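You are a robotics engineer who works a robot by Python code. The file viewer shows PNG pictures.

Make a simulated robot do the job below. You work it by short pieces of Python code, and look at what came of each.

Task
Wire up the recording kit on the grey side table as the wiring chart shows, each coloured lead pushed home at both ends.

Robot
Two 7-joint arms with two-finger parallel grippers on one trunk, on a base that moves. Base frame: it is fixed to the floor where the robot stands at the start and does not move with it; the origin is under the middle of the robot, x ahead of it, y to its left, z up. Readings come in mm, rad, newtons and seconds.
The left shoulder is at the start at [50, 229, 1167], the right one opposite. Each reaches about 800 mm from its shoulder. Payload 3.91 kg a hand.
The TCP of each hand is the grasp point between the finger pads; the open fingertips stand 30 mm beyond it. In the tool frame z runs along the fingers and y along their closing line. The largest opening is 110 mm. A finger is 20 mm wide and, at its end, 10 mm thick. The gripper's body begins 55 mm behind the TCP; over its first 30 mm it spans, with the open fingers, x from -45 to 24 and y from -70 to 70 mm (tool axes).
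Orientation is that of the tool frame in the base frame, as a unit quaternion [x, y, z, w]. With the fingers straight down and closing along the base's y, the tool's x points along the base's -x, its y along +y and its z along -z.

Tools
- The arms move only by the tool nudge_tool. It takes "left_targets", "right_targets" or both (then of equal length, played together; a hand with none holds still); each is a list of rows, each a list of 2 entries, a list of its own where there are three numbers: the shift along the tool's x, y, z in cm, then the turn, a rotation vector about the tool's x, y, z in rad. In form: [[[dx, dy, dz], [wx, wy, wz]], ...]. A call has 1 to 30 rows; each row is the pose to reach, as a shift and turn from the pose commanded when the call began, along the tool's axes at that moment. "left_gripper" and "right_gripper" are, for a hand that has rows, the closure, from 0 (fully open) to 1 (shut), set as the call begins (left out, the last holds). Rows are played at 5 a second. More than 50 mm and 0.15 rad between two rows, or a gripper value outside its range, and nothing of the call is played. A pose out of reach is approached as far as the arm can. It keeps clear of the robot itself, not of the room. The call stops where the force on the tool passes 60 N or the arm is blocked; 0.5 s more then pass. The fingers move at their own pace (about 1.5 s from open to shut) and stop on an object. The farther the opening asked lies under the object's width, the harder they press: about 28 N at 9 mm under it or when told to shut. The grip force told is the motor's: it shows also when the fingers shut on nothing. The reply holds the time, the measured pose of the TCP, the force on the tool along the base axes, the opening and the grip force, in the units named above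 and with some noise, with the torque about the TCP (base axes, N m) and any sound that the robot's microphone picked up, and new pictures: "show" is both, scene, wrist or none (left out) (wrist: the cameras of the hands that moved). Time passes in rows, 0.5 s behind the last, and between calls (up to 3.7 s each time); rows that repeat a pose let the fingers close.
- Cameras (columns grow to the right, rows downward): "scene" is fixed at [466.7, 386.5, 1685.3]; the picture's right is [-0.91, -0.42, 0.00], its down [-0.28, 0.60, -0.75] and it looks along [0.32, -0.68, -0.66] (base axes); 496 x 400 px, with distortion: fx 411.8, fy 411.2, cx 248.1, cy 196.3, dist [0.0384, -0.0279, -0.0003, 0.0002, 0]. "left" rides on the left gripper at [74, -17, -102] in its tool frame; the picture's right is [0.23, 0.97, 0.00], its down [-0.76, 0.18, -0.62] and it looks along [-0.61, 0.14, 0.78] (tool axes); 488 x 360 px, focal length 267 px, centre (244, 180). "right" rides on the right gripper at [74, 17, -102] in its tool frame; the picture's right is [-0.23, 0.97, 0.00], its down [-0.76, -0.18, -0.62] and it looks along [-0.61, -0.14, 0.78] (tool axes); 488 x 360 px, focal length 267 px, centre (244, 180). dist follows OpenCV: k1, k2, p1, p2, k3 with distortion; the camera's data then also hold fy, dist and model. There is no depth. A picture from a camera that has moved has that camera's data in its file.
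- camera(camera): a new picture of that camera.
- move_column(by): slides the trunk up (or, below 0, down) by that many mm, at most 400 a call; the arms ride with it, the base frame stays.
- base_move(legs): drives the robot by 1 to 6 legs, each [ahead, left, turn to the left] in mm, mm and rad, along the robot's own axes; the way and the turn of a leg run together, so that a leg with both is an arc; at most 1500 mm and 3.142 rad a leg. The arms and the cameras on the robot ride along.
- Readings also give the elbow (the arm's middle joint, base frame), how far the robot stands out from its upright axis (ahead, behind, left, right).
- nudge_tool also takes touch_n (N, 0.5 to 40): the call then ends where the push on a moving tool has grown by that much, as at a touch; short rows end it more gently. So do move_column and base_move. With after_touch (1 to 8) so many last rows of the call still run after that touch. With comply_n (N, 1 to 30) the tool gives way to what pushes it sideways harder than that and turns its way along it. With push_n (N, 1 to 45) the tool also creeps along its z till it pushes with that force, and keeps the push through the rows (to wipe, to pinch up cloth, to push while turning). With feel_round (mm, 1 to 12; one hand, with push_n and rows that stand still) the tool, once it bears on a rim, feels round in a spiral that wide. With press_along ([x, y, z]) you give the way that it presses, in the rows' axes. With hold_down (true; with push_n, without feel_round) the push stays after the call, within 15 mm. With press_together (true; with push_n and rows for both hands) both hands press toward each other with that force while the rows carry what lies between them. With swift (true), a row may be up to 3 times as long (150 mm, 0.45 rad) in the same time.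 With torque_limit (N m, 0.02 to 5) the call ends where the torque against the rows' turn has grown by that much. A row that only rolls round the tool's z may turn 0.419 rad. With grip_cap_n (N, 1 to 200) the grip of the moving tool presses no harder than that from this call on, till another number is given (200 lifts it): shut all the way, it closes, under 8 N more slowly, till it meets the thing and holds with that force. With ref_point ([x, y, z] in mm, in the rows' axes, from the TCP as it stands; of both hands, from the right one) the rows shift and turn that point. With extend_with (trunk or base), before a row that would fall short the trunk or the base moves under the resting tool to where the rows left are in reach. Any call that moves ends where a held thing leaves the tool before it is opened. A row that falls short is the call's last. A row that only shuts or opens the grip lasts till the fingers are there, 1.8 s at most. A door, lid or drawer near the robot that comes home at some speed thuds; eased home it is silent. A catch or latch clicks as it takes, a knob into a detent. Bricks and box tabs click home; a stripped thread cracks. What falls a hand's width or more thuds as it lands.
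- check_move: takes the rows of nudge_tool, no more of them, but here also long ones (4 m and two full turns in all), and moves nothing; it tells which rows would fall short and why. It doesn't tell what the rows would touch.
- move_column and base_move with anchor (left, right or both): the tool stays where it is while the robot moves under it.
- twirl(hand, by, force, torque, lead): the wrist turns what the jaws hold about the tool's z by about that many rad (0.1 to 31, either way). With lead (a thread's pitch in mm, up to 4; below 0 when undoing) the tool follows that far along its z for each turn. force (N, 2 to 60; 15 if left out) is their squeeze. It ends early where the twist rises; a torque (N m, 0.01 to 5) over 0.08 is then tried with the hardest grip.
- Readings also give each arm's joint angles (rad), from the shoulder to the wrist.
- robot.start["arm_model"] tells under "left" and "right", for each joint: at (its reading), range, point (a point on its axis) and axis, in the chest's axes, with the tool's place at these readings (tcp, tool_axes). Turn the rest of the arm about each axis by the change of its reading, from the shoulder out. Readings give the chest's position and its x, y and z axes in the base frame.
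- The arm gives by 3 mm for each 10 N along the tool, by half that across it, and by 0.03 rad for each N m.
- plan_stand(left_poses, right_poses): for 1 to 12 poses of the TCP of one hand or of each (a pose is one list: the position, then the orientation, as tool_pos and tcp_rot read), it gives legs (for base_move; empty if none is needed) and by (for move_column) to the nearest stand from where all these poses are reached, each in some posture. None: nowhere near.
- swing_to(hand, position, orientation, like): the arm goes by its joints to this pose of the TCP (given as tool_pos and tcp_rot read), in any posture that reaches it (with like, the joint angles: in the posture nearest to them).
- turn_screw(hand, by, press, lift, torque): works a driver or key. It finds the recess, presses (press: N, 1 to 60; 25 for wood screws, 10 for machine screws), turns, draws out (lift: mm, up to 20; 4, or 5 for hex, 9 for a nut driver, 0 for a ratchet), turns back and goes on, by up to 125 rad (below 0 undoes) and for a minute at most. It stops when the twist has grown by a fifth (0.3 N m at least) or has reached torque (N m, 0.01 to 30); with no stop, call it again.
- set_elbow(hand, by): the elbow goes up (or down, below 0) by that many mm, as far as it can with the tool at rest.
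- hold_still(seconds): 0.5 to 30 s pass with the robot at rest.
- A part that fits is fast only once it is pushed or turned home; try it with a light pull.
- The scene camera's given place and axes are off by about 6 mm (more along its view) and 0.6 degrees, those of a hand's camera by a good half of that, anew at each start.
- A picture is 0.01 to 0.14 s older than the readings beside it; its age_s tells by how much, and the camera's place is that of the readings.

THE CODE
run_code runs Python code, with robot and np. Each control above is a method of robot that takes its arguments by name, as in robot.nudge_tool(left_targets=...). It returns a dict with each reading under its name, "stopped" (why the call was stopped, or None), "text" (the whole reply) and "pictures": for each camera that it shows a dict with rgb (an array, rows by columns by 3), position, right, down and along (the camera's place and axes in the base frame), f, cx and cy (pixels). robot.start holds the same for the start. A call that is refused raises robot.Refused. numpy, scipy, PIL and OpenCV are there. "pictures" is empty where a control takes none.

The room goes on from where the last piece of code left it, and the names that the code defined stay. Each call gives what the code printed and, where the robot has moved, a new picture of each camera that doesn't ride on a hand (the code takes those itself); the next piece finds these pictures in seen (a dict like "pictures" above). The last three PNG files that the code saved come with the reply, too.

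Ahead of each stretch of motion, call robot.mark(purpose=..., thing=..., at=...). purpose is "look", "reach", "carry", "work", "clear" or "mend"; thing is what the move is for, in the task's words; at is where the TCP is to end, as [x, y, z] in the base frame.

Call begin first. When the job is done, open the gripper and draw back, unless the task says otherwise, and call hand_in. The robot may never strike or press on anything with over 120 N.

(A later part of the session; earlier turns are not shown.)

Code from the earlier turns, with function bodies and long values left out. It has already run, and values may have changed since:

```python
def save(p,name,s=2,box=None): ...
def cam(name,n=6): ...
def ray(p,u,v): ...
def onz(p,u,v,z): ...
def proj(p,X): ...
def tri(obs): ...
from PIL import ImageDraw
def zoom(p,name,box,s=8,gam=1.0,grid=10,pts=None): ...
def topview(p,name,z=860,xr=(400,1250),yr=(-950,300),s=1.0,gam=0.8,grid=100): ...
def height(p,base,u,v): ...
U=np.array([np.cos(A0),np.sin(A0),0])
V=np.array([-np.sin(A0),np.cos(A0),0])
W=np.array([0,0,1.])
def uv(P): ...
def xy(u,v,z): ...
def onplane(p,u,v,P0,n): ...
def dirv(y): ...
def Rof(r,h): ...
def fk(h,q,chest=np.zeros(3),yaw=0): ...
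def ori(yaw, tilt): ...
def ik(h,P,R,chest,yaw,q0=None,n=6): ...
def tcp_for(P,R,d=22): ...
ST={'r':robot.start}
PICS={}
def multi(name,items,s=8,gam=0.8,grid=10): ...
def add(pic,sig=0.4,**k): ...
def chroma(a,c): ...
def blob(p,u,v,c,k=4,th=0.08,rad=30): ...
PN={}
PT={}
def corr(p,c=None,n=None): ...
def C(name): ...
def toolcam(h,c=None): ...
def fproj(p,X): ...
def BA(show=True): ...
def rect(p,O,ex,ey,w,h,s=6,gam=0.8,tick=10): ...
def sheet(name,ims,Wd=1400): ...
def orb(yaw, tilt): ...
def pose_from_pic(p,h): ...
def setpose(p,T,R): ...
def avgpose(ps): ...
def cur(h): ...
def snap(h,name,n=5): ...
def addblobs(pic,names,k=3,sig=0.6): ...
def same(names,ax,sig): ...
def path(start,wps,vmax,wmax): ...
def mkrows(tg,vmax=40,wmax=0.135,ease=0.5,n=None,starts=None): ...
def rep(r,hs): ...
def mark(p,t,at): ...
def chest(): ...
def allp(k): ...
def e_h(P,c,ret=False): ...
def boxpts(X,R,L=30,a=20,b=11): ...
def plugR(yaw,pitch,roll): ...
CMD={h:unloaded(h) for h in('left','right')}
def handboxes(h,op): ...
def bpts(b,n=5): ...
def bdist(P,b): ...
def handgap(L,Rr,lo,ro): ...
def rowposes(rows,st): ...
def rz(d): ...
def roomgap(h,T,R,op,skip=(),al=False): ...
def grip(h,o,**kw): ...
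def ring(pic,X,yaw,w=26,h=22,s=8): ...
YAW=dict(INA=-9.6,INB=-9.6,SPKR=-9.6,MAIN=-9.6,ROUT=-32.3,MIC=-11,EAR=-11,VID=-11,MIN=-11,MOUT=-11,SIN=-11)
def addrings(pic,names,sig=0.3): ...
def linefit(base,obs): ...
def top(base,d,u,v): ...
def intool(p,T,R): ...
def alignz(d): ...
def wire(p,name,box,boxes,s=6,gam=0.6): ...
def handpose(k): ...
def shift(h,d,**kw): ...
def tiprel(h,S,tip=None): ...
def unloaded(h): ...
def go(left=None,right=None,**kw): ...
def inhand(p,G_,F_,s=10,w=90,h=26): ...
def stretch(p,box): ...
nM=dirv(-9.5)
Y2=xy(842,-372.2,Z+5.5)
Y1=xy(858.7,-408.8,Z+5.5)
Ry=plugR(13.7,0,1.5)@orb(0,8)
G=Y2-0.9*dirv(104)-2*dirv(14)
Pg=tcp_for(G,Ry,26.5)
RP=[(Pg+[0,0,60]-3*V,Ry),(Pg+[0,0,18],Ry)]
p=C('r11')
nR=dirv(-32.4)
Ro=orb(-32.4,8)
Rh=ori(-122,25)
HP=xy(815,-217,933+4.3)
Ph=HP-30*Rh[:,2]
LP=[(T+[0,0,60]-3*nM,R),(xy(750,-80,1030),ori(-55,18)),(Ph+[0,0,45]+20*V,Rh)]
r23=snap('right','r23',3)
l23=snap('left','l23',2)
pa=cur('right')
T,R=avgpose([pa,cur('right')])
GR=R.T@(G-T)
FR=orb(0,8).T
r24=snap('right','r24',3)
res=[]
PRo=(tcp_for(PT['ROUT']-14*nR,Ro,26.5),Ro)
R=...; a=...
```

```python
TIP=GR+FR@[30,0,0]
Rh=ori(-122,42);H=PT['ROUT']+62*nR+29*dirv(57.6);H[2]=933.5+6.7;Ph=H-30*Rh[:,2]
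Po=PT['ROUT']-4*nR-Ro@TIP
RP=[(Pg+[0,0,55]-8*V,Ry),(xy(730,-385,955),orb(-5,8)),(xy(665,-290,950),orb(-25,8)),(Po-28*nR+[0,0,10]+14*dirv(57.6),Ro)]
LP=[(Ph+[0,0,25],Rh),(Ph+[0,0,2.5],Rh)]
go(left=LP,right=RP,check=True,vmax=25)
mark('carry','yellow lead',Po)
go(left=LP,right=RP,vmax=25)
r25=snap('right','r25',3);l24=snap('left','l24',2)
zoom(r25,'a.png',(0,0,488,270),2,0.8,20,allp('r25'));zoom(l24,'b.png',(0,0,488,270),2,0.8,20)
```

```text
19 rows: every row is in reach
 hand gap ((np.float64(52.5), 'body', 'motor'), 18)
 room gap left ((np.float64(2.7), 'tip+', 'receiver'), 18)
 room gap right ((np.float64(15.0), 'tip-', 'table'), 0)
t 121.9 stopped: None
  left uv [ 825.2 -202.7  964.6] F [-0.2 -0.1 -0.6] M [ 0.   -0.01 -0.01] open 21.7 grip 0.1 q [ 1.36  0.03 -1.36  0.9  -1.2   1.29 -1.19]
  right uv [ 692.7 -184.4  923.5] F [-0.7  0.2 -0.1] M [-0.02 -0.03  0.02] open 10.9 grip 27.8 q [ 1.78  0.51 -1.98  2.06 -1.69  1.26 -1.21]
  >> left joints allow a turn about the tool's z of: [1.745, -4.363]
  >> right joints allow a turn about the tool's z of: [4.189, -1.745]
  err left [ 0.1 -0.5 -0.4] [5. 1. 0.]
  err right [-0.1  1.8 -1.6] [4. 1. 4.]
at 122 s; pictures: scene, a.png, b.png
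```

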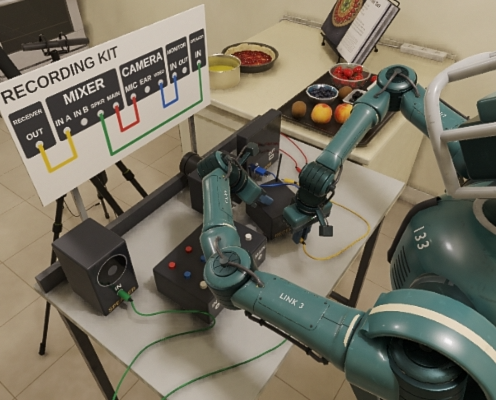

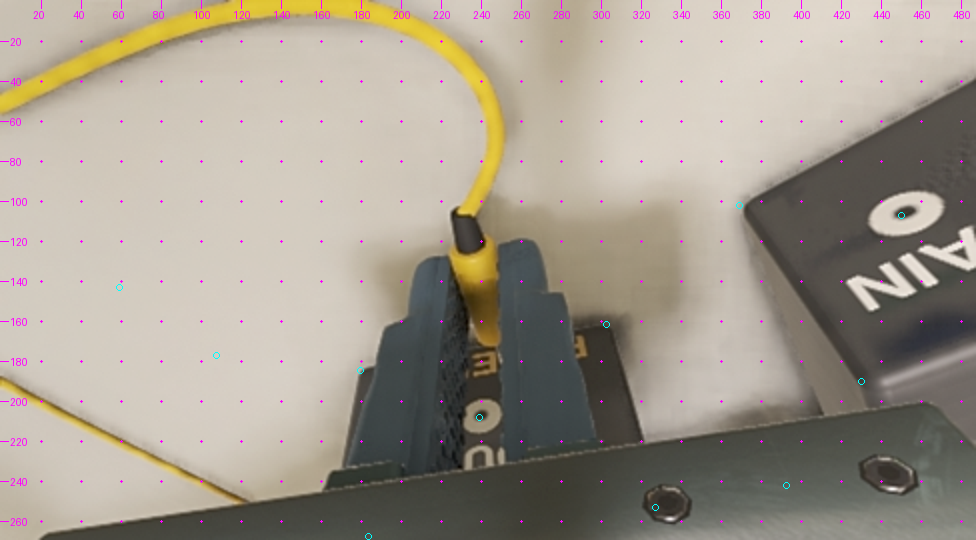

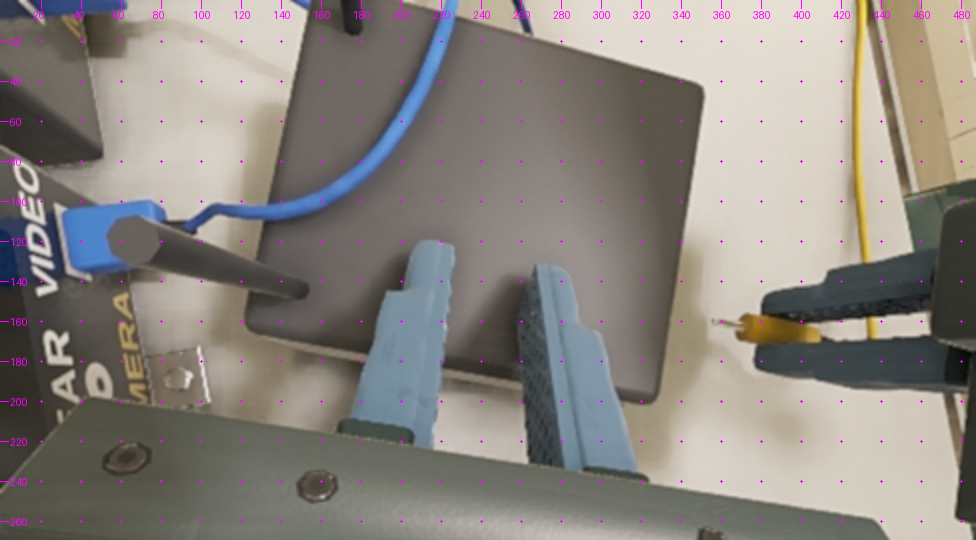

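```python
mark('work','receiver',Ph)
T,R=CMD['left']
r=robot.nudge_tool(left_targets=[[[0,0,0],[0,0,0]]]*4,push_n=18,press_along=(R.T@-W).tolist(),hold_down=True);ST['r']=r;rep(r,['left']);CMD['left']=unloaded('left')
r26=snap('right','r26',4);l25=snap('left','l25',3)
addrings('r26',['MAIN']);addrings('r25',['MAIN']);BA(['ROUT','MAIN']);print(PN['r25'],PN['r26'])
T,R=avgpose([handpose('r25'),handpose('r26')]);F=R@FR
sheet('a.png',[rect(C(k),PT['ROUT'],dirv(-122.4),W,30,30,14,1.0,5) for k in('r25','r26')]+[rect(C(k),T+R@GR+15*F[:,0],F[:,0],F[:,1],60,26,10,0.8,5) for k in('l24','l25')])
```

```text
t 123.0 stopped: None
  left uv [ 825.6 -200.8  963.1] F [ 1.3  3.2 19.9] M [-0.14  0.2  -0.01] open 21.6 grip 0.1 q [ 1.35  0.03 -1.35  0.89 -1.19  1.28 -1.21]
  >> left_mean force: [1.47, 1.78, 13.8]
  >> left_still pressing with: 18
  >> right_mean force: [-0.32, 0.05, -0.3]
  >> left joints allow a turn about the tool's z of: [1.745, -4.363]
r26 MAIN [-0.01  0.84  0.05] (np.float64(15.375), np.float64(15.5))
r25 MAIN [-0.01  0.82 -0.2 ] (np.float64(15.375), np.float64(15.5))
rms 0.43
left [ 0.9 -1.3 -3. ] [-1.8 -2.1 -0.2] +- [0.2 0.3 0.4] [1.2 1.1 1. ]
right [ 0.9 -1.   5.2] [ 2.   5.3 -5.3] +- [0.3 0.3 0.4] [1.5 1.3 1.1]
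scene [ 0.3  5.1 14.9] [-16.7   0.6  -6. ] +- [2.2 2.1 1.6] [1.9 1.9 1.8]
MAIN [745.7 -85.9 889.3] [0.2 0.2 0.4] 
ROUT [ 749.4 -224.3  889.2] [0.4 0.3 0.5] 
[ 0.078 -0.41  -0.003 -0.    -0.    -0.001] [-0.015 -0.452 -0.111 -0.     0.    -0.   ]
at 123 s; pictures: scene, a.png
```

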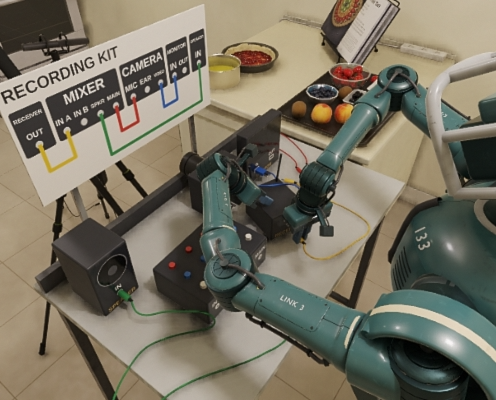

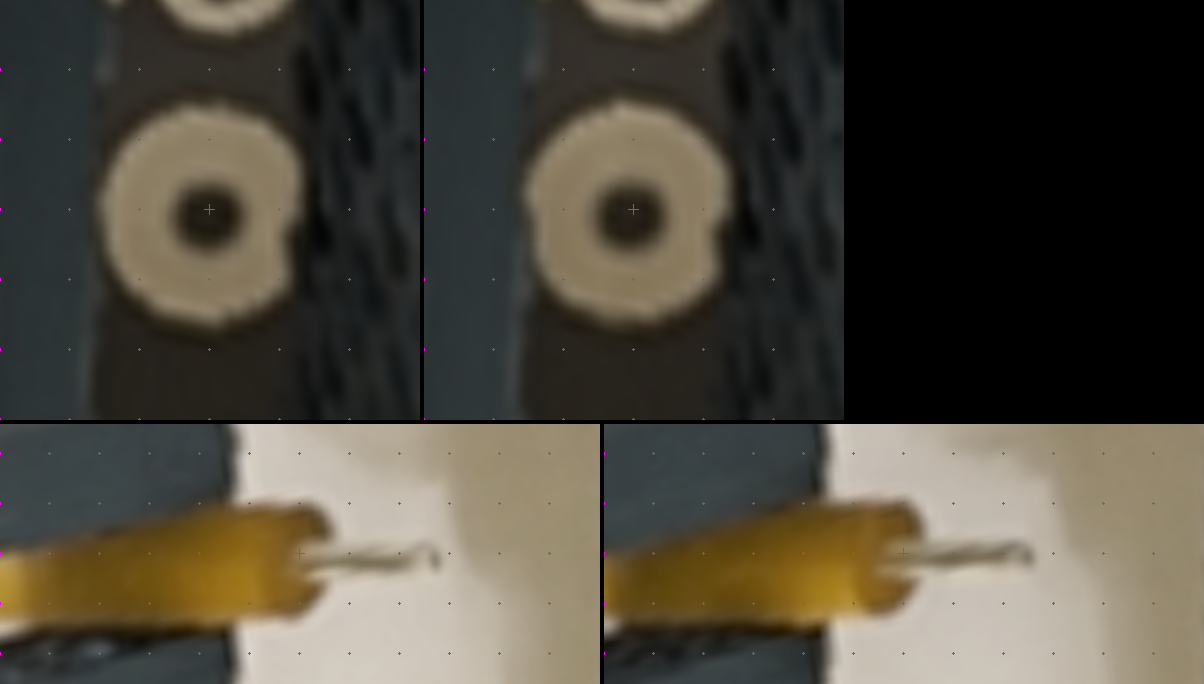

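```python
Po=PT['ROUT']-3*nR-Ro@TIP
mark('carry','yellow lead',Po)
go(right=[(Po-8*nR,Ro),(Po,Ro)],vmax=8)
r27=snap('right','r27',4);l26=snap('left','l26',3);tiprel('right','ROUT');print(ST['r']['left_force'])
def aimview(k,S,tip=None):
    p=corr(PICS[k]);T,R=PICS[k]['T'],PICS[k]['R'];n=dirv(YAW[S]);t=T+R@(TIP if tip is None else tip);t=t+n*((PT[S]-t)@n)
    im=rect(p,t,dirv(YAW[S]-90),W,30,30,16,0.7,5);d=ImageDraw.Draw(im)
    for rr in(7.7,2.3):d.ellipse([240-rr*16,240-rr*16,240+rr*16,240+rr*16],outline=(0,255,255))
    return im
sheet('a.png',[aimview('r27','ROUT'),rect(C('l26'),PT['ROUT']-15*nR,nR,dirv(57.6),60,26,10,0.8,5)])
```

```text
t 125.2 stopped: None
  right uv [ 712.6 -210.3  915.9] F [ 1.5  0.5 -1.4] M [0.01 0.01 0.05] open 10.9 grip 28.0 q [ 1.78  0.57 -2.02  2.01 -1.7   1.22 -1.32]
  >> left_still pressing with: 18
  >> right joints allow a turn about the tool's z of: [4.363, -1.571]
  err right [-1.  -1.   0.6] [ 2. -3.  4.]
tip-ROUT [-3.5 -1.1  0.6]
[1.2, 2.1, 17.9]
at 125 s; pictures: scene, a.png
```

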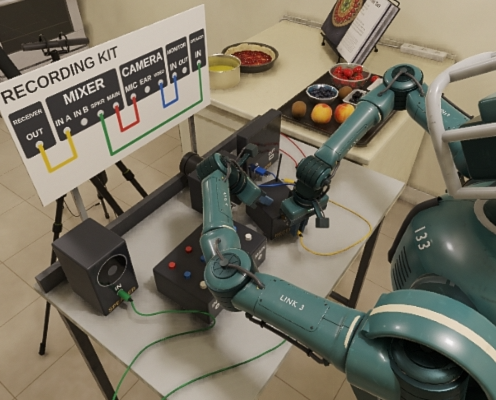

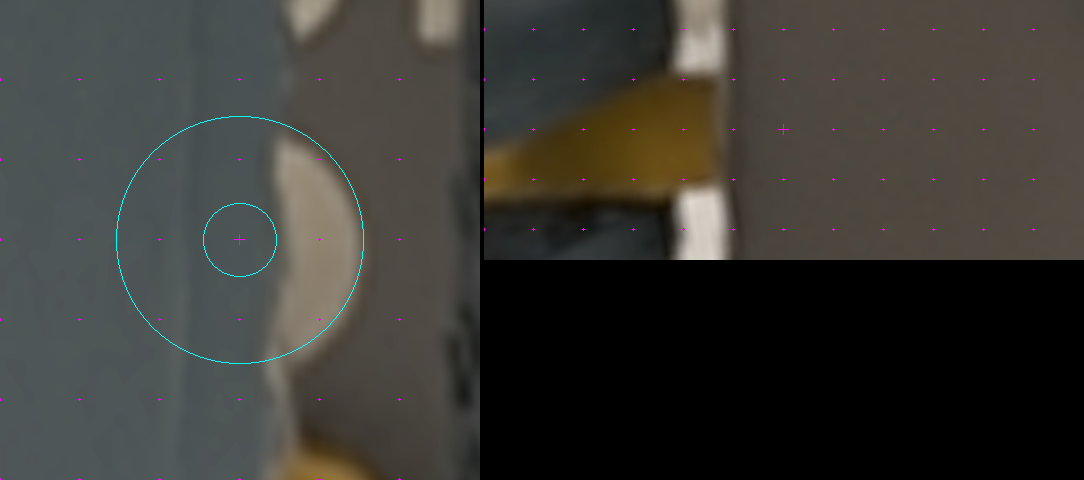

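```python
def insert(h,S,dl,dz,thing,pin=14,tip=None):
    tip=TIP if tip is None else tip;n=dirv(YAW[S]);o=tiprel(h,S,tip);T,R=CMD[h];T=T+dl*dirv(YAW[S]+90)+dz*W
    mark('work',thing,T+(pin-o[0])*n)
    r=go(**{h:[(T+(-o[0]-2.5)*n,R),(T+(7-o[0])*n,R)]},vmax=2.2,ease=0,touch_n=6)
    o=tiprel(h,S,tip)
    if o[0]>3:
        r=shift(h,(pin+5-o[0]-(0 if r['stopped'] else .5))*n,vmax=2.2,ease=0,touch_n=16);tiprel(h,S,tip)
    return r
r=insert('right','ROUT',0.4,-0.7,'yellow lead');print(r['left_force'])
r28=snap('right','r28',3);zoom(r28,'a.png',(180,90,320,230),6,0.7)
```

```text
tip-ROUT [-3.5 -1.1  0.6]
t 126.8 stopped: stopped in row 5 (right hand): the force on the tool changed by as much as was asked; the commanded pose now lies on the row's line, as far along as the tool got
  right uv [ 718.9 -213.   914.5] F [-1.4 -1.6  2.5] M [-0.09 -0.06 -0.11] open 10.9 grip 27.9 q [ 1.78  0.57 -2.02  1.99 -1.69  1.22 -1.33]
  >> left_still pressing with: 18
  >> right joints allow a turn about the tool's z of: [4.363, -1.571]
  >> stopped in row 5 (right hand): the force on the tool changed by as much as was asked; the commanded pose now lies on the row's line, as far along as the tool got
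  err right [-3.6  0.3 -0. ] [-0. -3. -1.]
tip-ROUT [ 4.  -1.  -0.4]
t 128.7 stopped: None
  right uv [ 729.4 -215.2  915.5] F [-10.1   0.7   3.3] M [-0.02  0.15 -0.12] open 10.9 grip 28.5 q [ 1.77  0.57 -2.02  1.95 -1.67  1.22 -1.38]
  >> left_still pressing with: 18
  >> right joints allow a turn about the tool's z of: [4.363, -1.571]
  >> heard: snap
  err right [-5.   3.2  2.2] [-6.  6. -7.]
tip-ROUT [13.2  0.7  0.7]
[3.6, 0.2, 17.1]
at 129 s; pictures: scene, a.png
```

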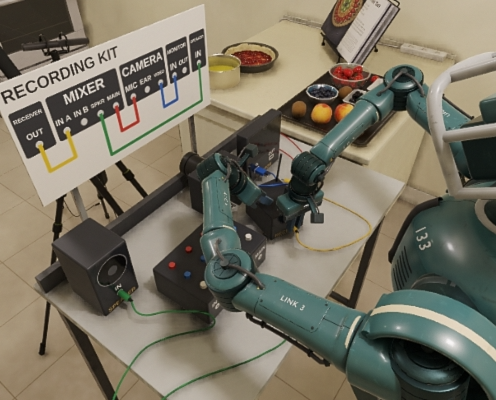

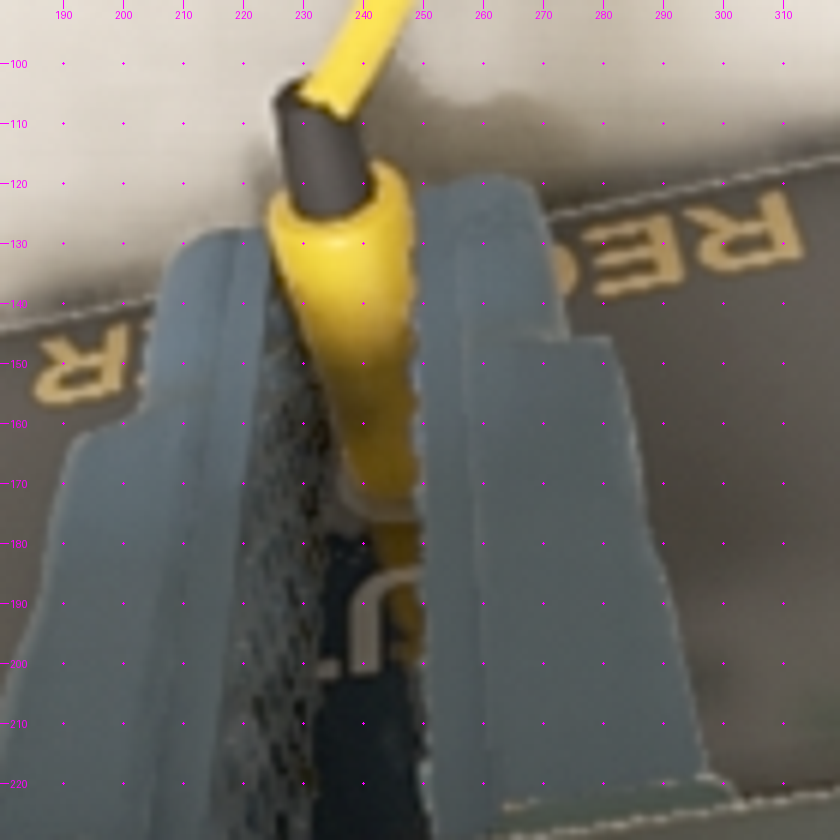

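```python
r=shift('right',-6.5*nR,vmax=3,ease=0.3);tiprel('right','ROUT');print('pull',np.dot(r['right_force'],nR))
r29=snap('right','r29',3);multi('a.png',[(r28,(215,150,275,200)),(r29,(215,150,275,200))],8,0.6)
s2=snap('scene','s2',3);zoom(s2,'b.png',(260,150,400,270),6,0.8)
```

```text
t 129.4 stopped: None
  right uv [ 729.3 -215.   915. ] F [ 1.6 -4.4  2.2] M [-0.1  -0.14 -0.09] open 10.9 grip 28.2 q [ 1.77  0.57 -2.02  1.96 -1.69  1.22 -1.36]
  >> left_still pressing with: 18
  >> right joints allow a turn about the tool's z of: [4.363, -1.571]
  err right [0.6 0.7 1.5] [-12.  -8.  -9.]
tip-ROUT [13.2  0.3  0.5]
pull 3.1402655973049964
at 129 s; pictures: scene, a.png, b.png
```

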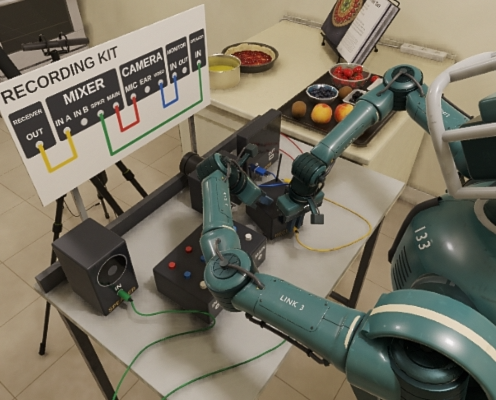

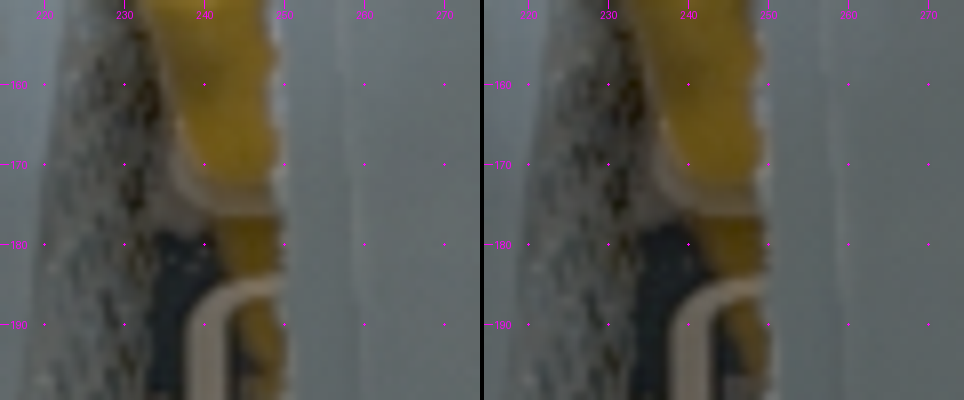

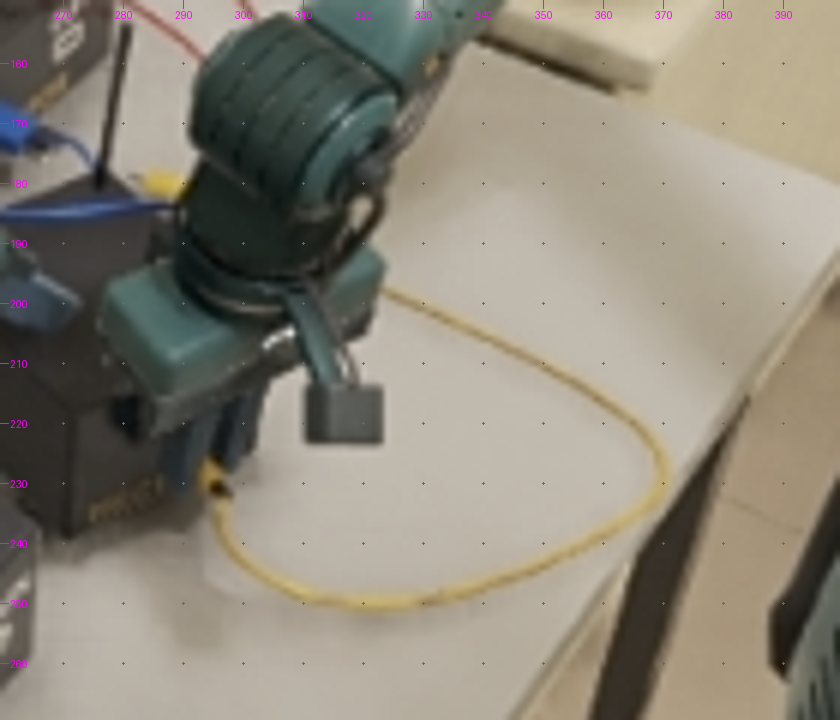

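```python
T,R=cur('right');Tl,Rl=cur('left');CMD['left']=unloaded('left')
Ry=orb(6,8);G=Y1-2*dirv(14);Pg=tcp_for(G,Ry,26.5)
RP=[(T+[0,0,55]-2*nR,Ro),(xy(735,-320,1005),orb(-18,8)),(xy(830,-412,985),Ry),(Pg+[0,0,30],Ry)]
LP=[(Tl+[0,0,50]+10*V,Rl),(xy(740,60,1080),ori(-105,35)),(xy(620,330,1090),ori(-85,30))]
go(left=LP,right=RP,ro=20,wait=2,check=True,vmax=32,sync=False,delay={'left':2})
mark('reach','yellow lead',Pg)
go(left=LP,right=RP,ro=20,wait=2,vmax=32,sync=False,delay={'left':2})
r30=snap('right','r30',3);zoom(r30,'c.png',(0,0,488,270),2,0.8,20)
sheet('b.png',[rect(C('r30'),G,dirv(14),dirv(104),70,30,10,tick=5)])
```

```text
27 rows: every row is in reach
 hand gap ((np.float64(21.0), 'body', 'body'), 3)
 room gap left ((np.float64(-4.5), 'tip+', 'receiver'), 0)
 room gap right ((np.float64(10.3), 'tip-', 'receiver'), 0)
t 136.3 stopped: None
  left uv [ 621.1  327.5 1092.8] F [0.5 1.1 0.6] M [-0.01  0.01  0.02] open 21.6 grip 0.1 q [ 1.48  1.78 -1.2   1.92 -0.99  1.61 -1.07]
  right uv [ 851.9 -411.4  914.5] F [-0.4  0.3  0.3] M [ 0.02 -0.02  0.02] open 19.8 grip 0.1 q [ 1.7   0.87 -1.99  1.44 -1.48  1.14 -2.88]
  >> left joints allow a turn about the tool's z of: [1.92, -4.887]
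  >> right joints allow a turn about the tool's z of: [5.934, 0.0]
  err left [ 1.4 -2.6  2.5] [15.  9. -2.]
  err right [-1.4 -0.4  1.4] [-7. -1. -6.]
at 136 s; pictures: scene, c.png, b.png
```

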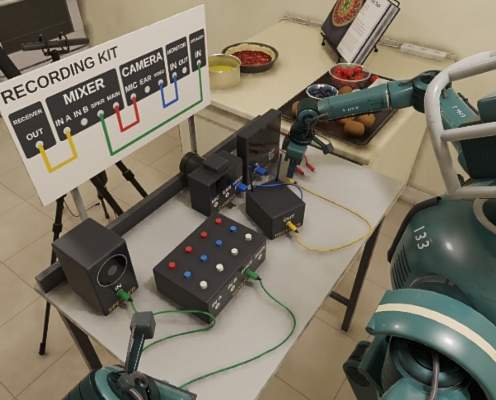

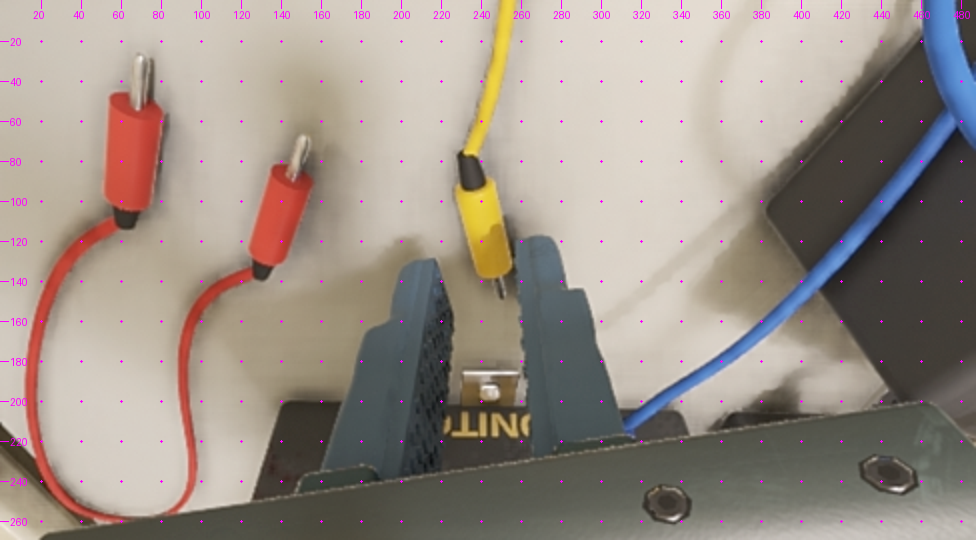

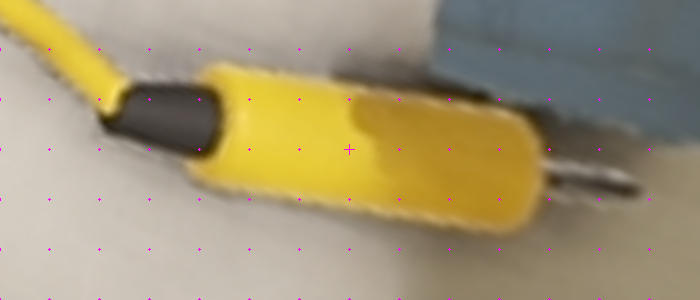

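```python
G=G-0.45*dirv(14)+0.55*dirv(104);Ry=orb(5.3,8);Pg=tcp_for(G,Ry,26.5)
go(right=[(Pg+[0,0,16],Ry),(Pg,Ry)],vmax=8,touch_n=4)
pa=cur('right');grip('right',0);T,R=avgpose([pa,cur('right')]);GR=R.T@(G-T);print(GR);GR[1]=0;TIP=GR+FR@[30,0,0]
r31=snap('right','r31',3)
Ra=orb(-9.5,8);Pa=PT['INA']-3*nM-Ra@TIP
RP=[(Pg+[0,0,60],Ry),(xy(715,-385,1000),orb(-9,8)),(xy(645,-200,1000),Ra),(xy(645,30,985),Ra),(Pa-24*nM+[0,0,8]+12*dirv(80.5),Ra)]
go(right=RP,check=True,vmax=33);go(right=[(Pa+17*nM,Ra)],check=True)
sheet('a.png',[inhand(r31,GR,FR)])
```

```text
t 138.0 stopped: None
  right uv [ 849.6 -410.3  884.7] F [-0.3 -1.4  0.1] M [ 0.   -0.01  0.03] open 19.8 grip 0.1 q [ 1.65  0.85 -2.    1.42 -1.51  1.09 -2.86]
  >> right joints allow a turn about the tool's z of: [5.934, 0.0]
  err right [-2.3 -0.1  1.3] [-9. -2. -2.]
t 138.6 stopped: None
  right uv [ 849.7 -410.5  884.7] F [-0.4 -0.3 -0.9] M [-0.    0.01  0.  ] open 10.7 grip 27.9 q [ 1.65  0.85 -2.    1.42 -1.51  1.09 -2.85]
  >> left_mean force: [0.07, 0.33, -0.07]
  >> right_mean force: [0.09, 0.18, -0.06]
  >> right joints allow a turn about the tool's z of: [5.934, 0.0]
[-2.034 -0.307 28.239]
25 rows: every row is in reach
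 hand gap ((np.float64(152.3), 'cam', 'wrist'), 24)
 room gap right ((np.float64(19.9), 'tip+', 'table'), 0)
14 rows: every row is in reach
 hand gap ((np.float64(168.5), 'cam', 'wrist'), 13)
 room gap right ((np.float64(-38.1), 'fin+', 'receiver'), 3)
at 139 s; pictures: scene, a.png
```

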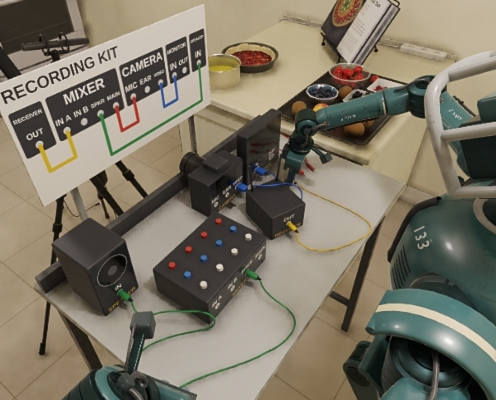

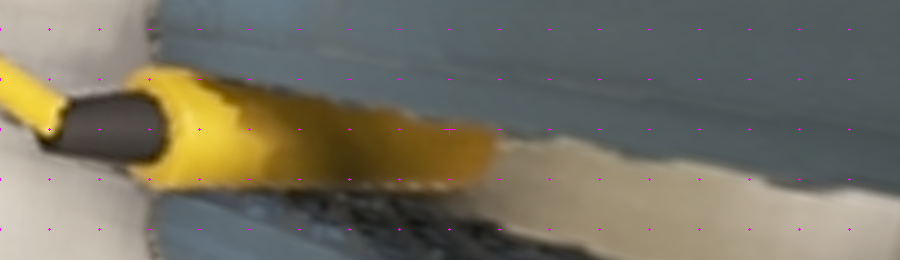

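```python
mark('carry','yellow lead',Pa)
go(right=RP,vmax=33)
r32=snap('right','r32',3);zoom(r32,'c.png',(0,0,488,270),2,0.8,20,allp('r32'))
sheet('a.png',[inhand(r31,GR,FR),inhand(r32,GR,FR),rect(C('r32'),PT['INA'],dirv(-99.5),W,30,30,10,1.0,5)])
```

```text
t 144.0 stopped: None
  right uv [679.8  95.3 926.3] F [0.3 0.1 0.4] M [-0.   -0.03  0.01] open 10.7 grip 28.5 q [ 1.68 -0.35 -1.86  1.28 -1.51  1.29 -1.53]
  >> right joints allow a turn about the tool's z of: [4.538, -1.396]
  err right [-0.6  2.1  1.1] [ 3.  1. -5.]
at 144 s; pictures: scene, c.png, a.png
```

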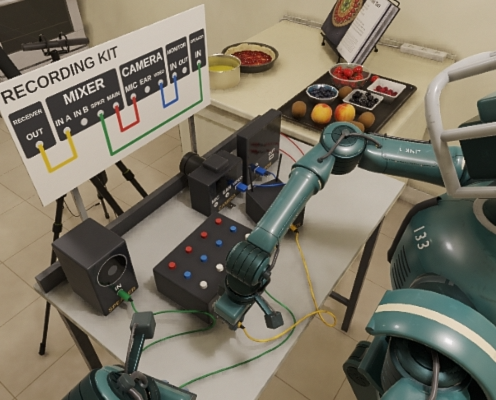

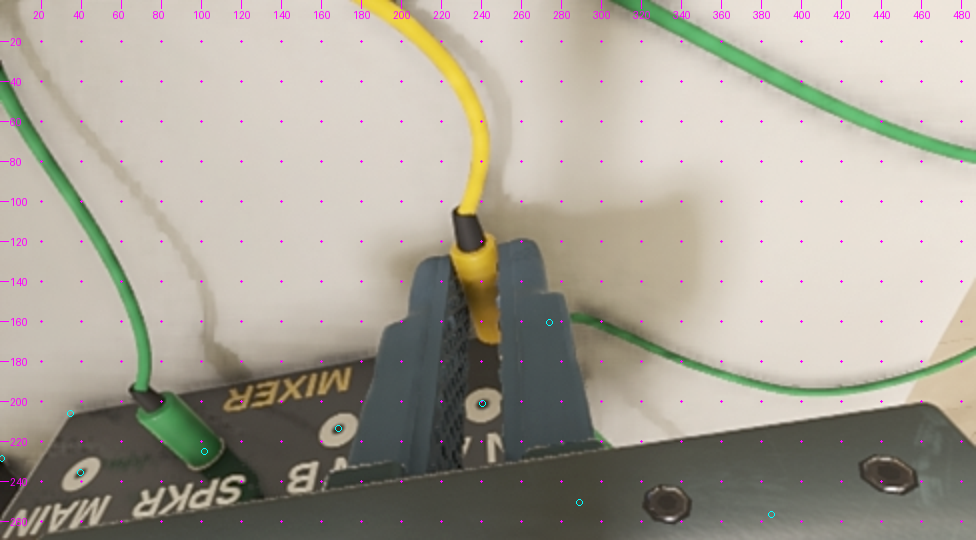

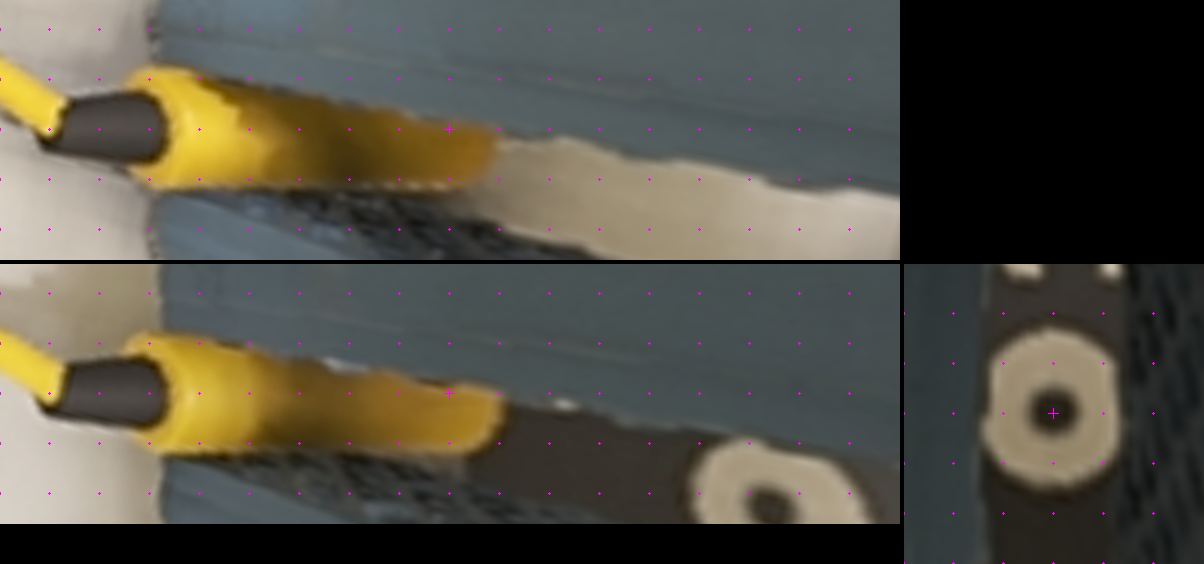

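```python
CMD['right']=avgpose([CMD['right'],cur('right')])
go(right=[(Pa-8*nM,Ra),(Pa,Ra)],vmax=8)
r33=snap('right','r33',4);tiprel('right','INA')
sheet('a.png',[aimview('r33','INA'),rect(C('r33'),PT['INB'],dirv(-99.5),W,30,30,16,1.0,5)])
```

```text
t 145.1 stopped: None
  right uv [704.5  81.7 917.9] F [ 0.9  0.1 -0.1] M [-0.01 -0.01 -0.01] open 10.7 grip 27.9 q [ 1.66 -0.32 -1.88  1.23 -1.52  1.27 -1.6 ]
  >> right joints allow a turn about the tool's z of: [4.538, -1.396]
  err right [0.7 0.1 0.5] [ 2.  2. -7.]
tip-INA [-2.3 -0.1  0.4]
at 145 s; pictures: scene, a.png
```

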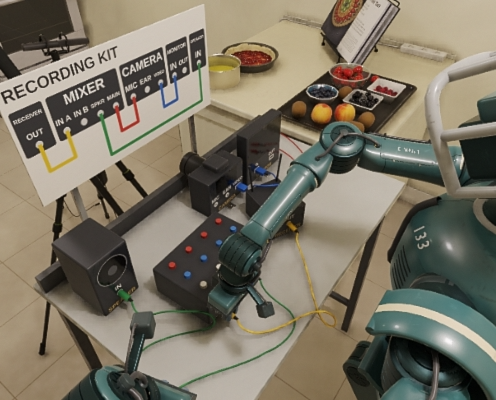

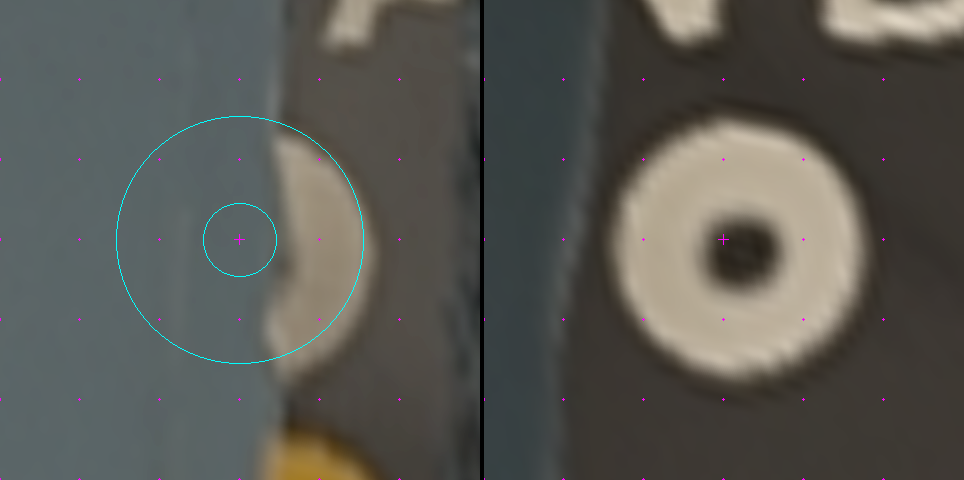

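```python
def pullcheck(h,S,r):
    n=dirv(YAW[S]);over=(CMD[h][0]-cur(h)[0])@n;f=-np.dot(r[h+'_force'],n)
    r=shift(h,-((over+f/2.3)/2+1.6)*n,vmax=3,ease=0.3);tiprel(h,S);print('pull',np.dot(r[h+'_force'],n));return r
r=insert('right','INA',-0.7,-0.6,'yellow lead')
ra=snap('right','tmp',3)
if 'snap' in r['text'] and not r['stopped']: pullcheck('right','INA',r)
rb=snap('right','tmp',3);multi('a.png',[(ra,(205,110,285,205)),(rb,(205,110,285,205))],6,0.6)
```

```text
tip-INA [-2.3 -0.1  0.4]
t 147.1 stopped: None
  right uv [713.6  80.5 918.4] F [-3.2  0.   4.6] M [-0.02 -0.03  0.01] open 10.7 grip 27.9 q [ 1.66 -0.32 -1.88  1.2  -1.51  1.28 -1.63]
  >> right joints allow a turn about the tool's z of: [4.712, -1.222]
  err right [0.3 0.4 1.6] [-3. -4. -2.]
tip-INA [ 7.  -0.5  1.3]
t 148.6 stopped: None
  right uv [721.5  82.1 918.4] F [-9.9 -2.6  3.7] M [-0.11  0.14 -0.06] open 10.7 grip 27.9 q [ 1.65 -0.33 -1.88  1.15 -1.5   1.29 -1.68]
  >> right joints allow a turn about the tool's z of: [4.712, -1.222]
  >> heard: snap
  err right [-3.5  0.6  2.1] [-8.  6.  0.]
tip-INA [14.4 -0.3  1.4]
t 149.3 stopped: None
  right uv [721.1  82.  918. ] F [ 1.3 -0.3  5.5] M [ 0.01 -0.14  0.01] open 10.7 grip 28.2 q [ 1.65 -0.32 -1.88  1.18 -1.52  1.28 -1.66]
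  >> right joints allow a turn about the tool's z of: [4.712, -1.222]
  err right [1.4 0.9 1.1] [-3. -6. -2.]
tip-INA [14.2  0.   0.9]
pull 1.2660665247750165
at 149 s; pictures: scene, a.png
```

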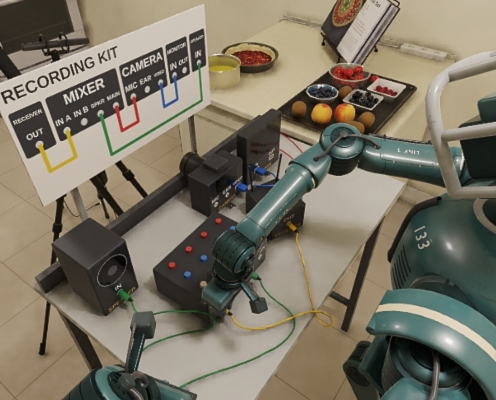

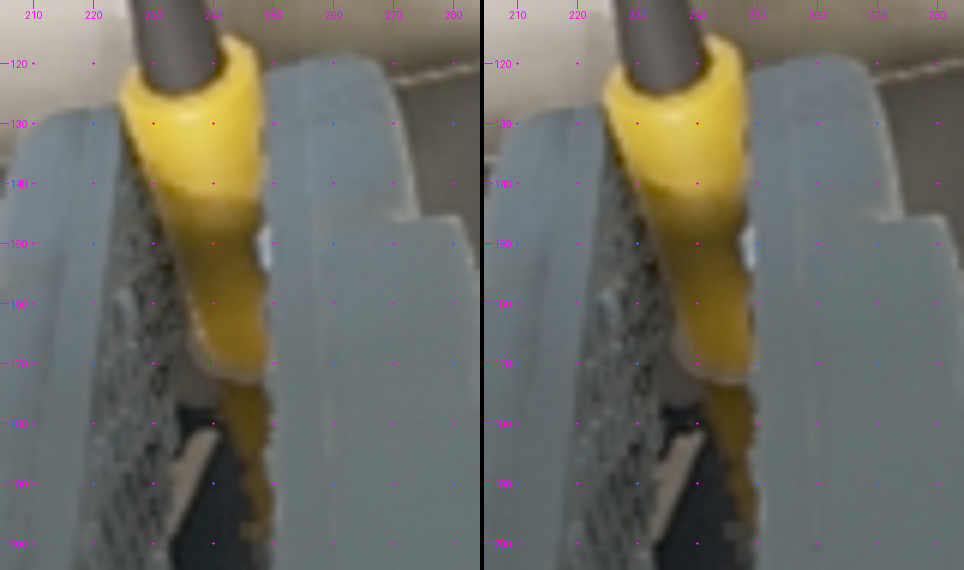

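```python
r=shift('right',-1.0*nM+1.0*W,vmax=3,ease=0);tiprel('right','INA')
def length(p,px,z=852.5):
    P=np.array([onz(p,*q,z) for q in px]);print(uv(P)[:,:2].round().tolist());return np.linalg.norm(np.diff(P,axis=0),axis=1).sum()
print(length(C('r30'),[(57,112),(38,122),(24,143),(17,170),(15,200),(20,230),(33,250),(55,259),(80,258),(92,248),(96,230),(93,205),(91,180),(96,158),(108,143),(125,136)]))
print(length(C('s0'),[(289.7,294.3),(280,296),(267,304),(250,320),(238,338),(234,351),(238,359),(247,362),(258,358),(268,345),(277,328),(286,313),(295,306),(304.3,303.8)]))
```

```text
t 149.6 stopped: None
  right uv [721.  82. 918.] F [1.2 0.5 3.8] M [ 0.01 -0.15  0.01] open 10.7 grip 28.0 q [ 1.65 -0.32 -1.88  1.18 -1.52  1.28 -1.65]
  >> right joints allow a turn about the tool's z of: [4.712, -1.222]
  err right [2.4 0.9 0.2] [-3. -8. -3.]
tip-INA [14.2 -0.1  1. ]
[[863.0, -524.0], [871.0, -539.0], [889.0, -556.0], [915.0, -575.0], [951.0, -595.0], [997.0, -615.0], [1035.0, -622.0], [1055.0, -608.0], [1053.0, -580.0], [1030.0, -559.0], [995.0, -544.0], [956.0, -533.0], [924.0, -524.0], [901.0, -513.0], [887.0, -500.0], [880.0, -487.0]]
458.50333027033844
[[640.0, -59.0], [656.0, -41.0], [668.0, -6.0], [676.0, 51.0], [672.0, 101.0], [661.0, 129.0], [644.0, 138.0], [626.0, 132.0], [612.0, 112.0], [611.0, 76.0], [617.0, 32.0], [621.0, -11.0], [614.0, -39.0], [599.0, -56.0]]
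436.53974571702645
at 150 s; pictures: scene
```

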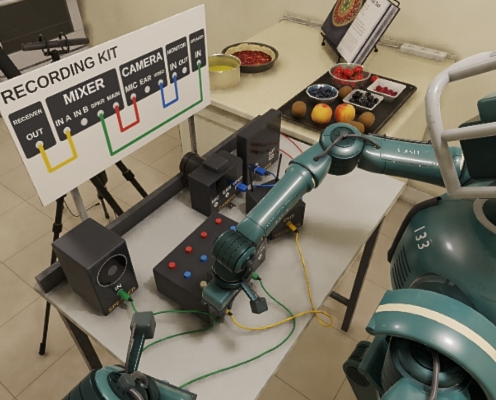

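```python
T,R=cur('right');CMD['right']=avgpose([CMD['right'],CMD['right'],CMD['right'],unloaded('right')])
Z=850.4
G=PT['r1']*[1,1,0]+[0,0,Z+5.5]-1.0*dirv(233)+2*dirv(143);Rr=ori(143,8);Pg=tcp_for(G,Rr,26.5)
print(roomgap('right',Pg,Rr,20,al=True))
RP=[(T+[0,0,60]-2*nM,Ra),(xy(690,-100,1020),orb(-25,6)),(xy(720,-380,1020),orb(-37,0)),(xy(830,-470,985),Rr),(Pg+[0,0,35],Rr)]
go(right=RP,ro=20,wait=2,check=True,vmax=35)
mark('reach','red lead',Pg)
go(right=RP,ro=20,wait=2,vmax=35)
r34=snap('right','r34',3);zoom(r34,'c.png',(0,0,488,270),2,0.8,20)
sheet('b.png',[rect(C('r34'),G,dirv(143),dirv(233),70,30,10,tick=5)])
```

```text
[(np.float64(-0.3), 'tip+', 'table'), (np.float64(2.2), 'wrist', 'monitor'), (np.float64(94.2), 'cam', 'ant2'), (np.float64(97.6), 'body', 'receiver')]
26 rows: every row is in reach
 hand gap ((np.float64(154.6), 'cam', 'wrist'), 4)
 room gap right ((np.float64(12.5), 'tip+', 'mixer'), 0)
t 155.9 stopped: None
  right uv [ 861.7 -473.9  918.2] F [-0.3  0.7 -0.4] M [ 0.02  0.01 -0.01] open 20.1 grip 0.1 q [ 1.62  0.75 -1.91  0.96 -1.28  1.45 -2.51]
  >> right joints allow a turn about the tool's z of: [5.585, -0.524]
  err right [ 1.2 -1.2  0.6] [-3.  1.  0.]
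at 156 s; pictures: scene, c.png, b.png
```

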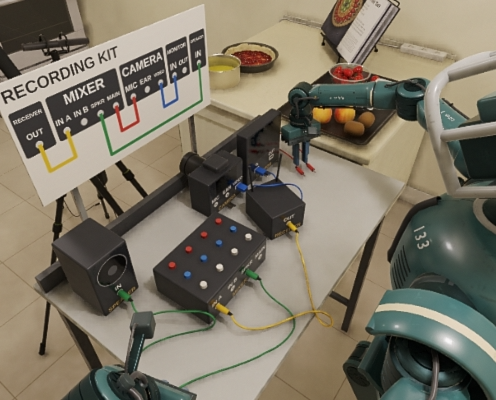

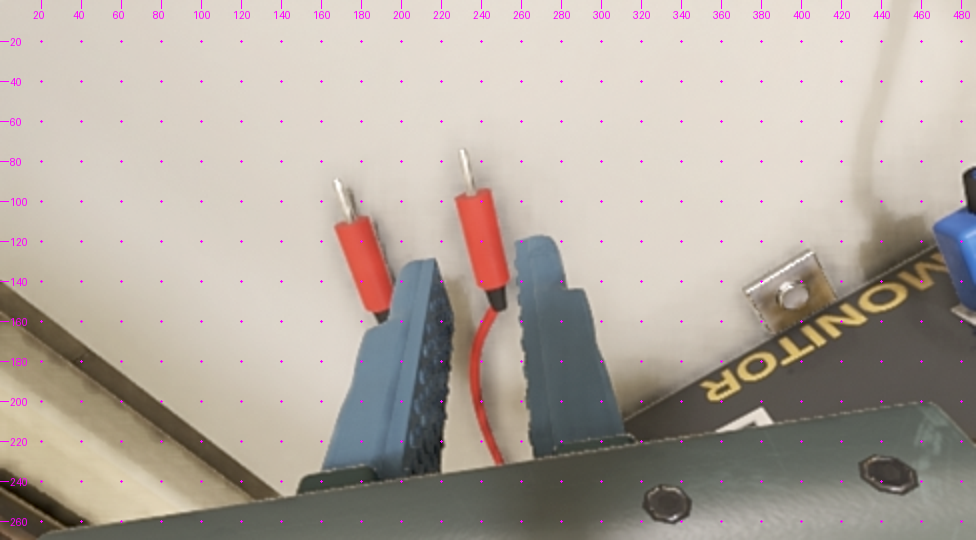

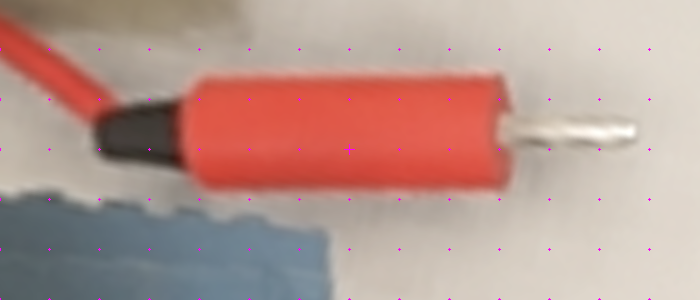

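```python
G=G+1.7*dirv(233)-1.2*dirv(143);Pg=tcp_for(G,Rr,26.7)
CMD['right']=avgpose([CMD['right'],cur('right')])
go(right=[(Pg+[0,0,16],Rr),(Pg,Rr)],vmax=8,touch_n=4)
pa=cur('right');grip('right',0);T,R=avgpose([pa,cur('right')]);GR=R.T@(G-T);print(GR);GR[1]=0;FR=ori(0,8).T;TIP=GR+FR@[30,0,0]
r35=snap('right','r35',3)
Ra=ori(-9.5,8);Pa=PT['MAIN']-3*nM-Ra@TIP
RP=[(Pg+[0,0,45]-6*U,Rr),(xy(720,-475,970),ori(130,8)),(xy(615,-400,995),ori(90,6)),(xy(595,-250,1000),ori(45,6)),(xy(610,-120,985),ori(2,8)),(Pa-45*nM+[0,0,22],Ra)]
go(right=RP,check=True,vmax=33,ease=0.3)
sheet('a.png',[inhand(r35,GR,FR)])
```

```text
t 157.7 stopped: None
  right uv [ 860.6 -475.1  882.7] F [ 0.2  0.1 -0.5] M [0.01 0.02 0.02] open 20.1 grip 0.0 q [ 1.54  0.74 -1.91  0.93 -1.29  1.39 -2.53]
  >> right joints allow a turn about the tool's z of: [5.585, -0.349]
  err right [-0.6  0.9  0.7] [-3.  0. -1.]
t 158.3 stopped: None
  right uv [ 860.6 -475.1  882.7] F [-0.  -0.5  0.6] M [0.02 0.01 0.01] open 11.0 grip 28.1 q [ 1.54  0.74 -1.91  0.93 -1.29  1.39 -2.53]
  >> left_mean force: [0.12, -0.09, -0.32]
  >> right_mean force: [0.2, -0.15, -0.14]
  >> right joints allow a turn about the tool's z of: [5.585, -0.349]
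[-1.069 -0.51  27.26 ]
26 rows: every row is in reach
 hand gap ((np.float64(325.1), 'cam', 'wrist'), 25)
 room gap right ((np.float64(23.6), 'wrist', 'monitor'), 0)
at 158 s; pictures: scene, a.png
```

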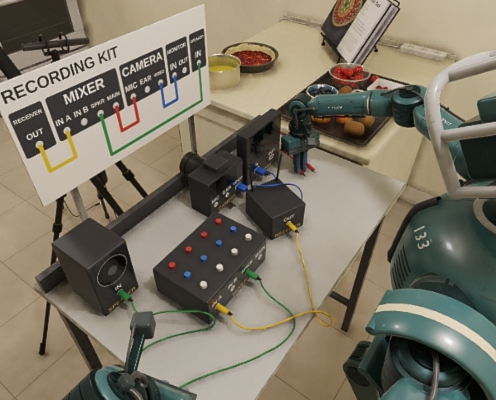

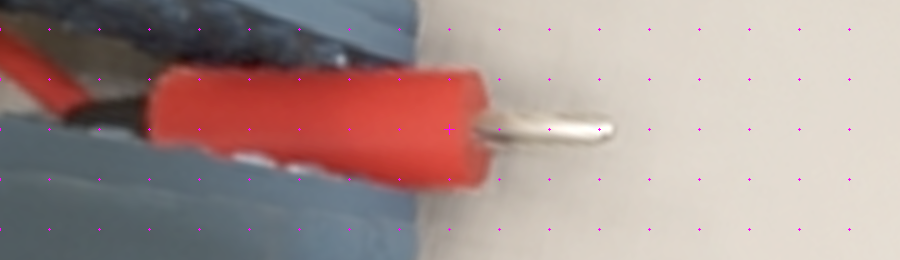

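```python
TIP=GR+FR@[31.3,0,-0.2];Pa=PT['MAIN']-3*nM-Ra@TIP
RP[-1]=(Pa-40*nM+[0,0,22],Ra)
mark('carry','red lead',Pa)
go(right=RP,vmax=33,ease=0.3)
r36=snap('right','r36',3);zoom(r36,'c.png',(0,0,488,270),2,0.8,20,allp('r36'))
s2=snap('scene','s2',2);zoom(s2,'b.png',(220,130,400,340),4,0.8,20)
sheet('a.png',[inhand(r36,GR,FR)])
```

```text
t 164.2 stopped: None
  right uv [669.7 -87.  938.8] F [ 0.5 -0.6  0. ] M [-0.02  0.04  0.  ] open 11.0 grip 27.9 q [ 1.78  0.22 -1.91  1.96 -1.63  1.24  1.71]
  >> right joints allow a turn about the tool's z of: [1.222, -4.712]
  err right [2.1 0.2 0.5] [ 2. -3.  2.]
at 164 s; pictures: scene, c.png, b.png, a.png
```

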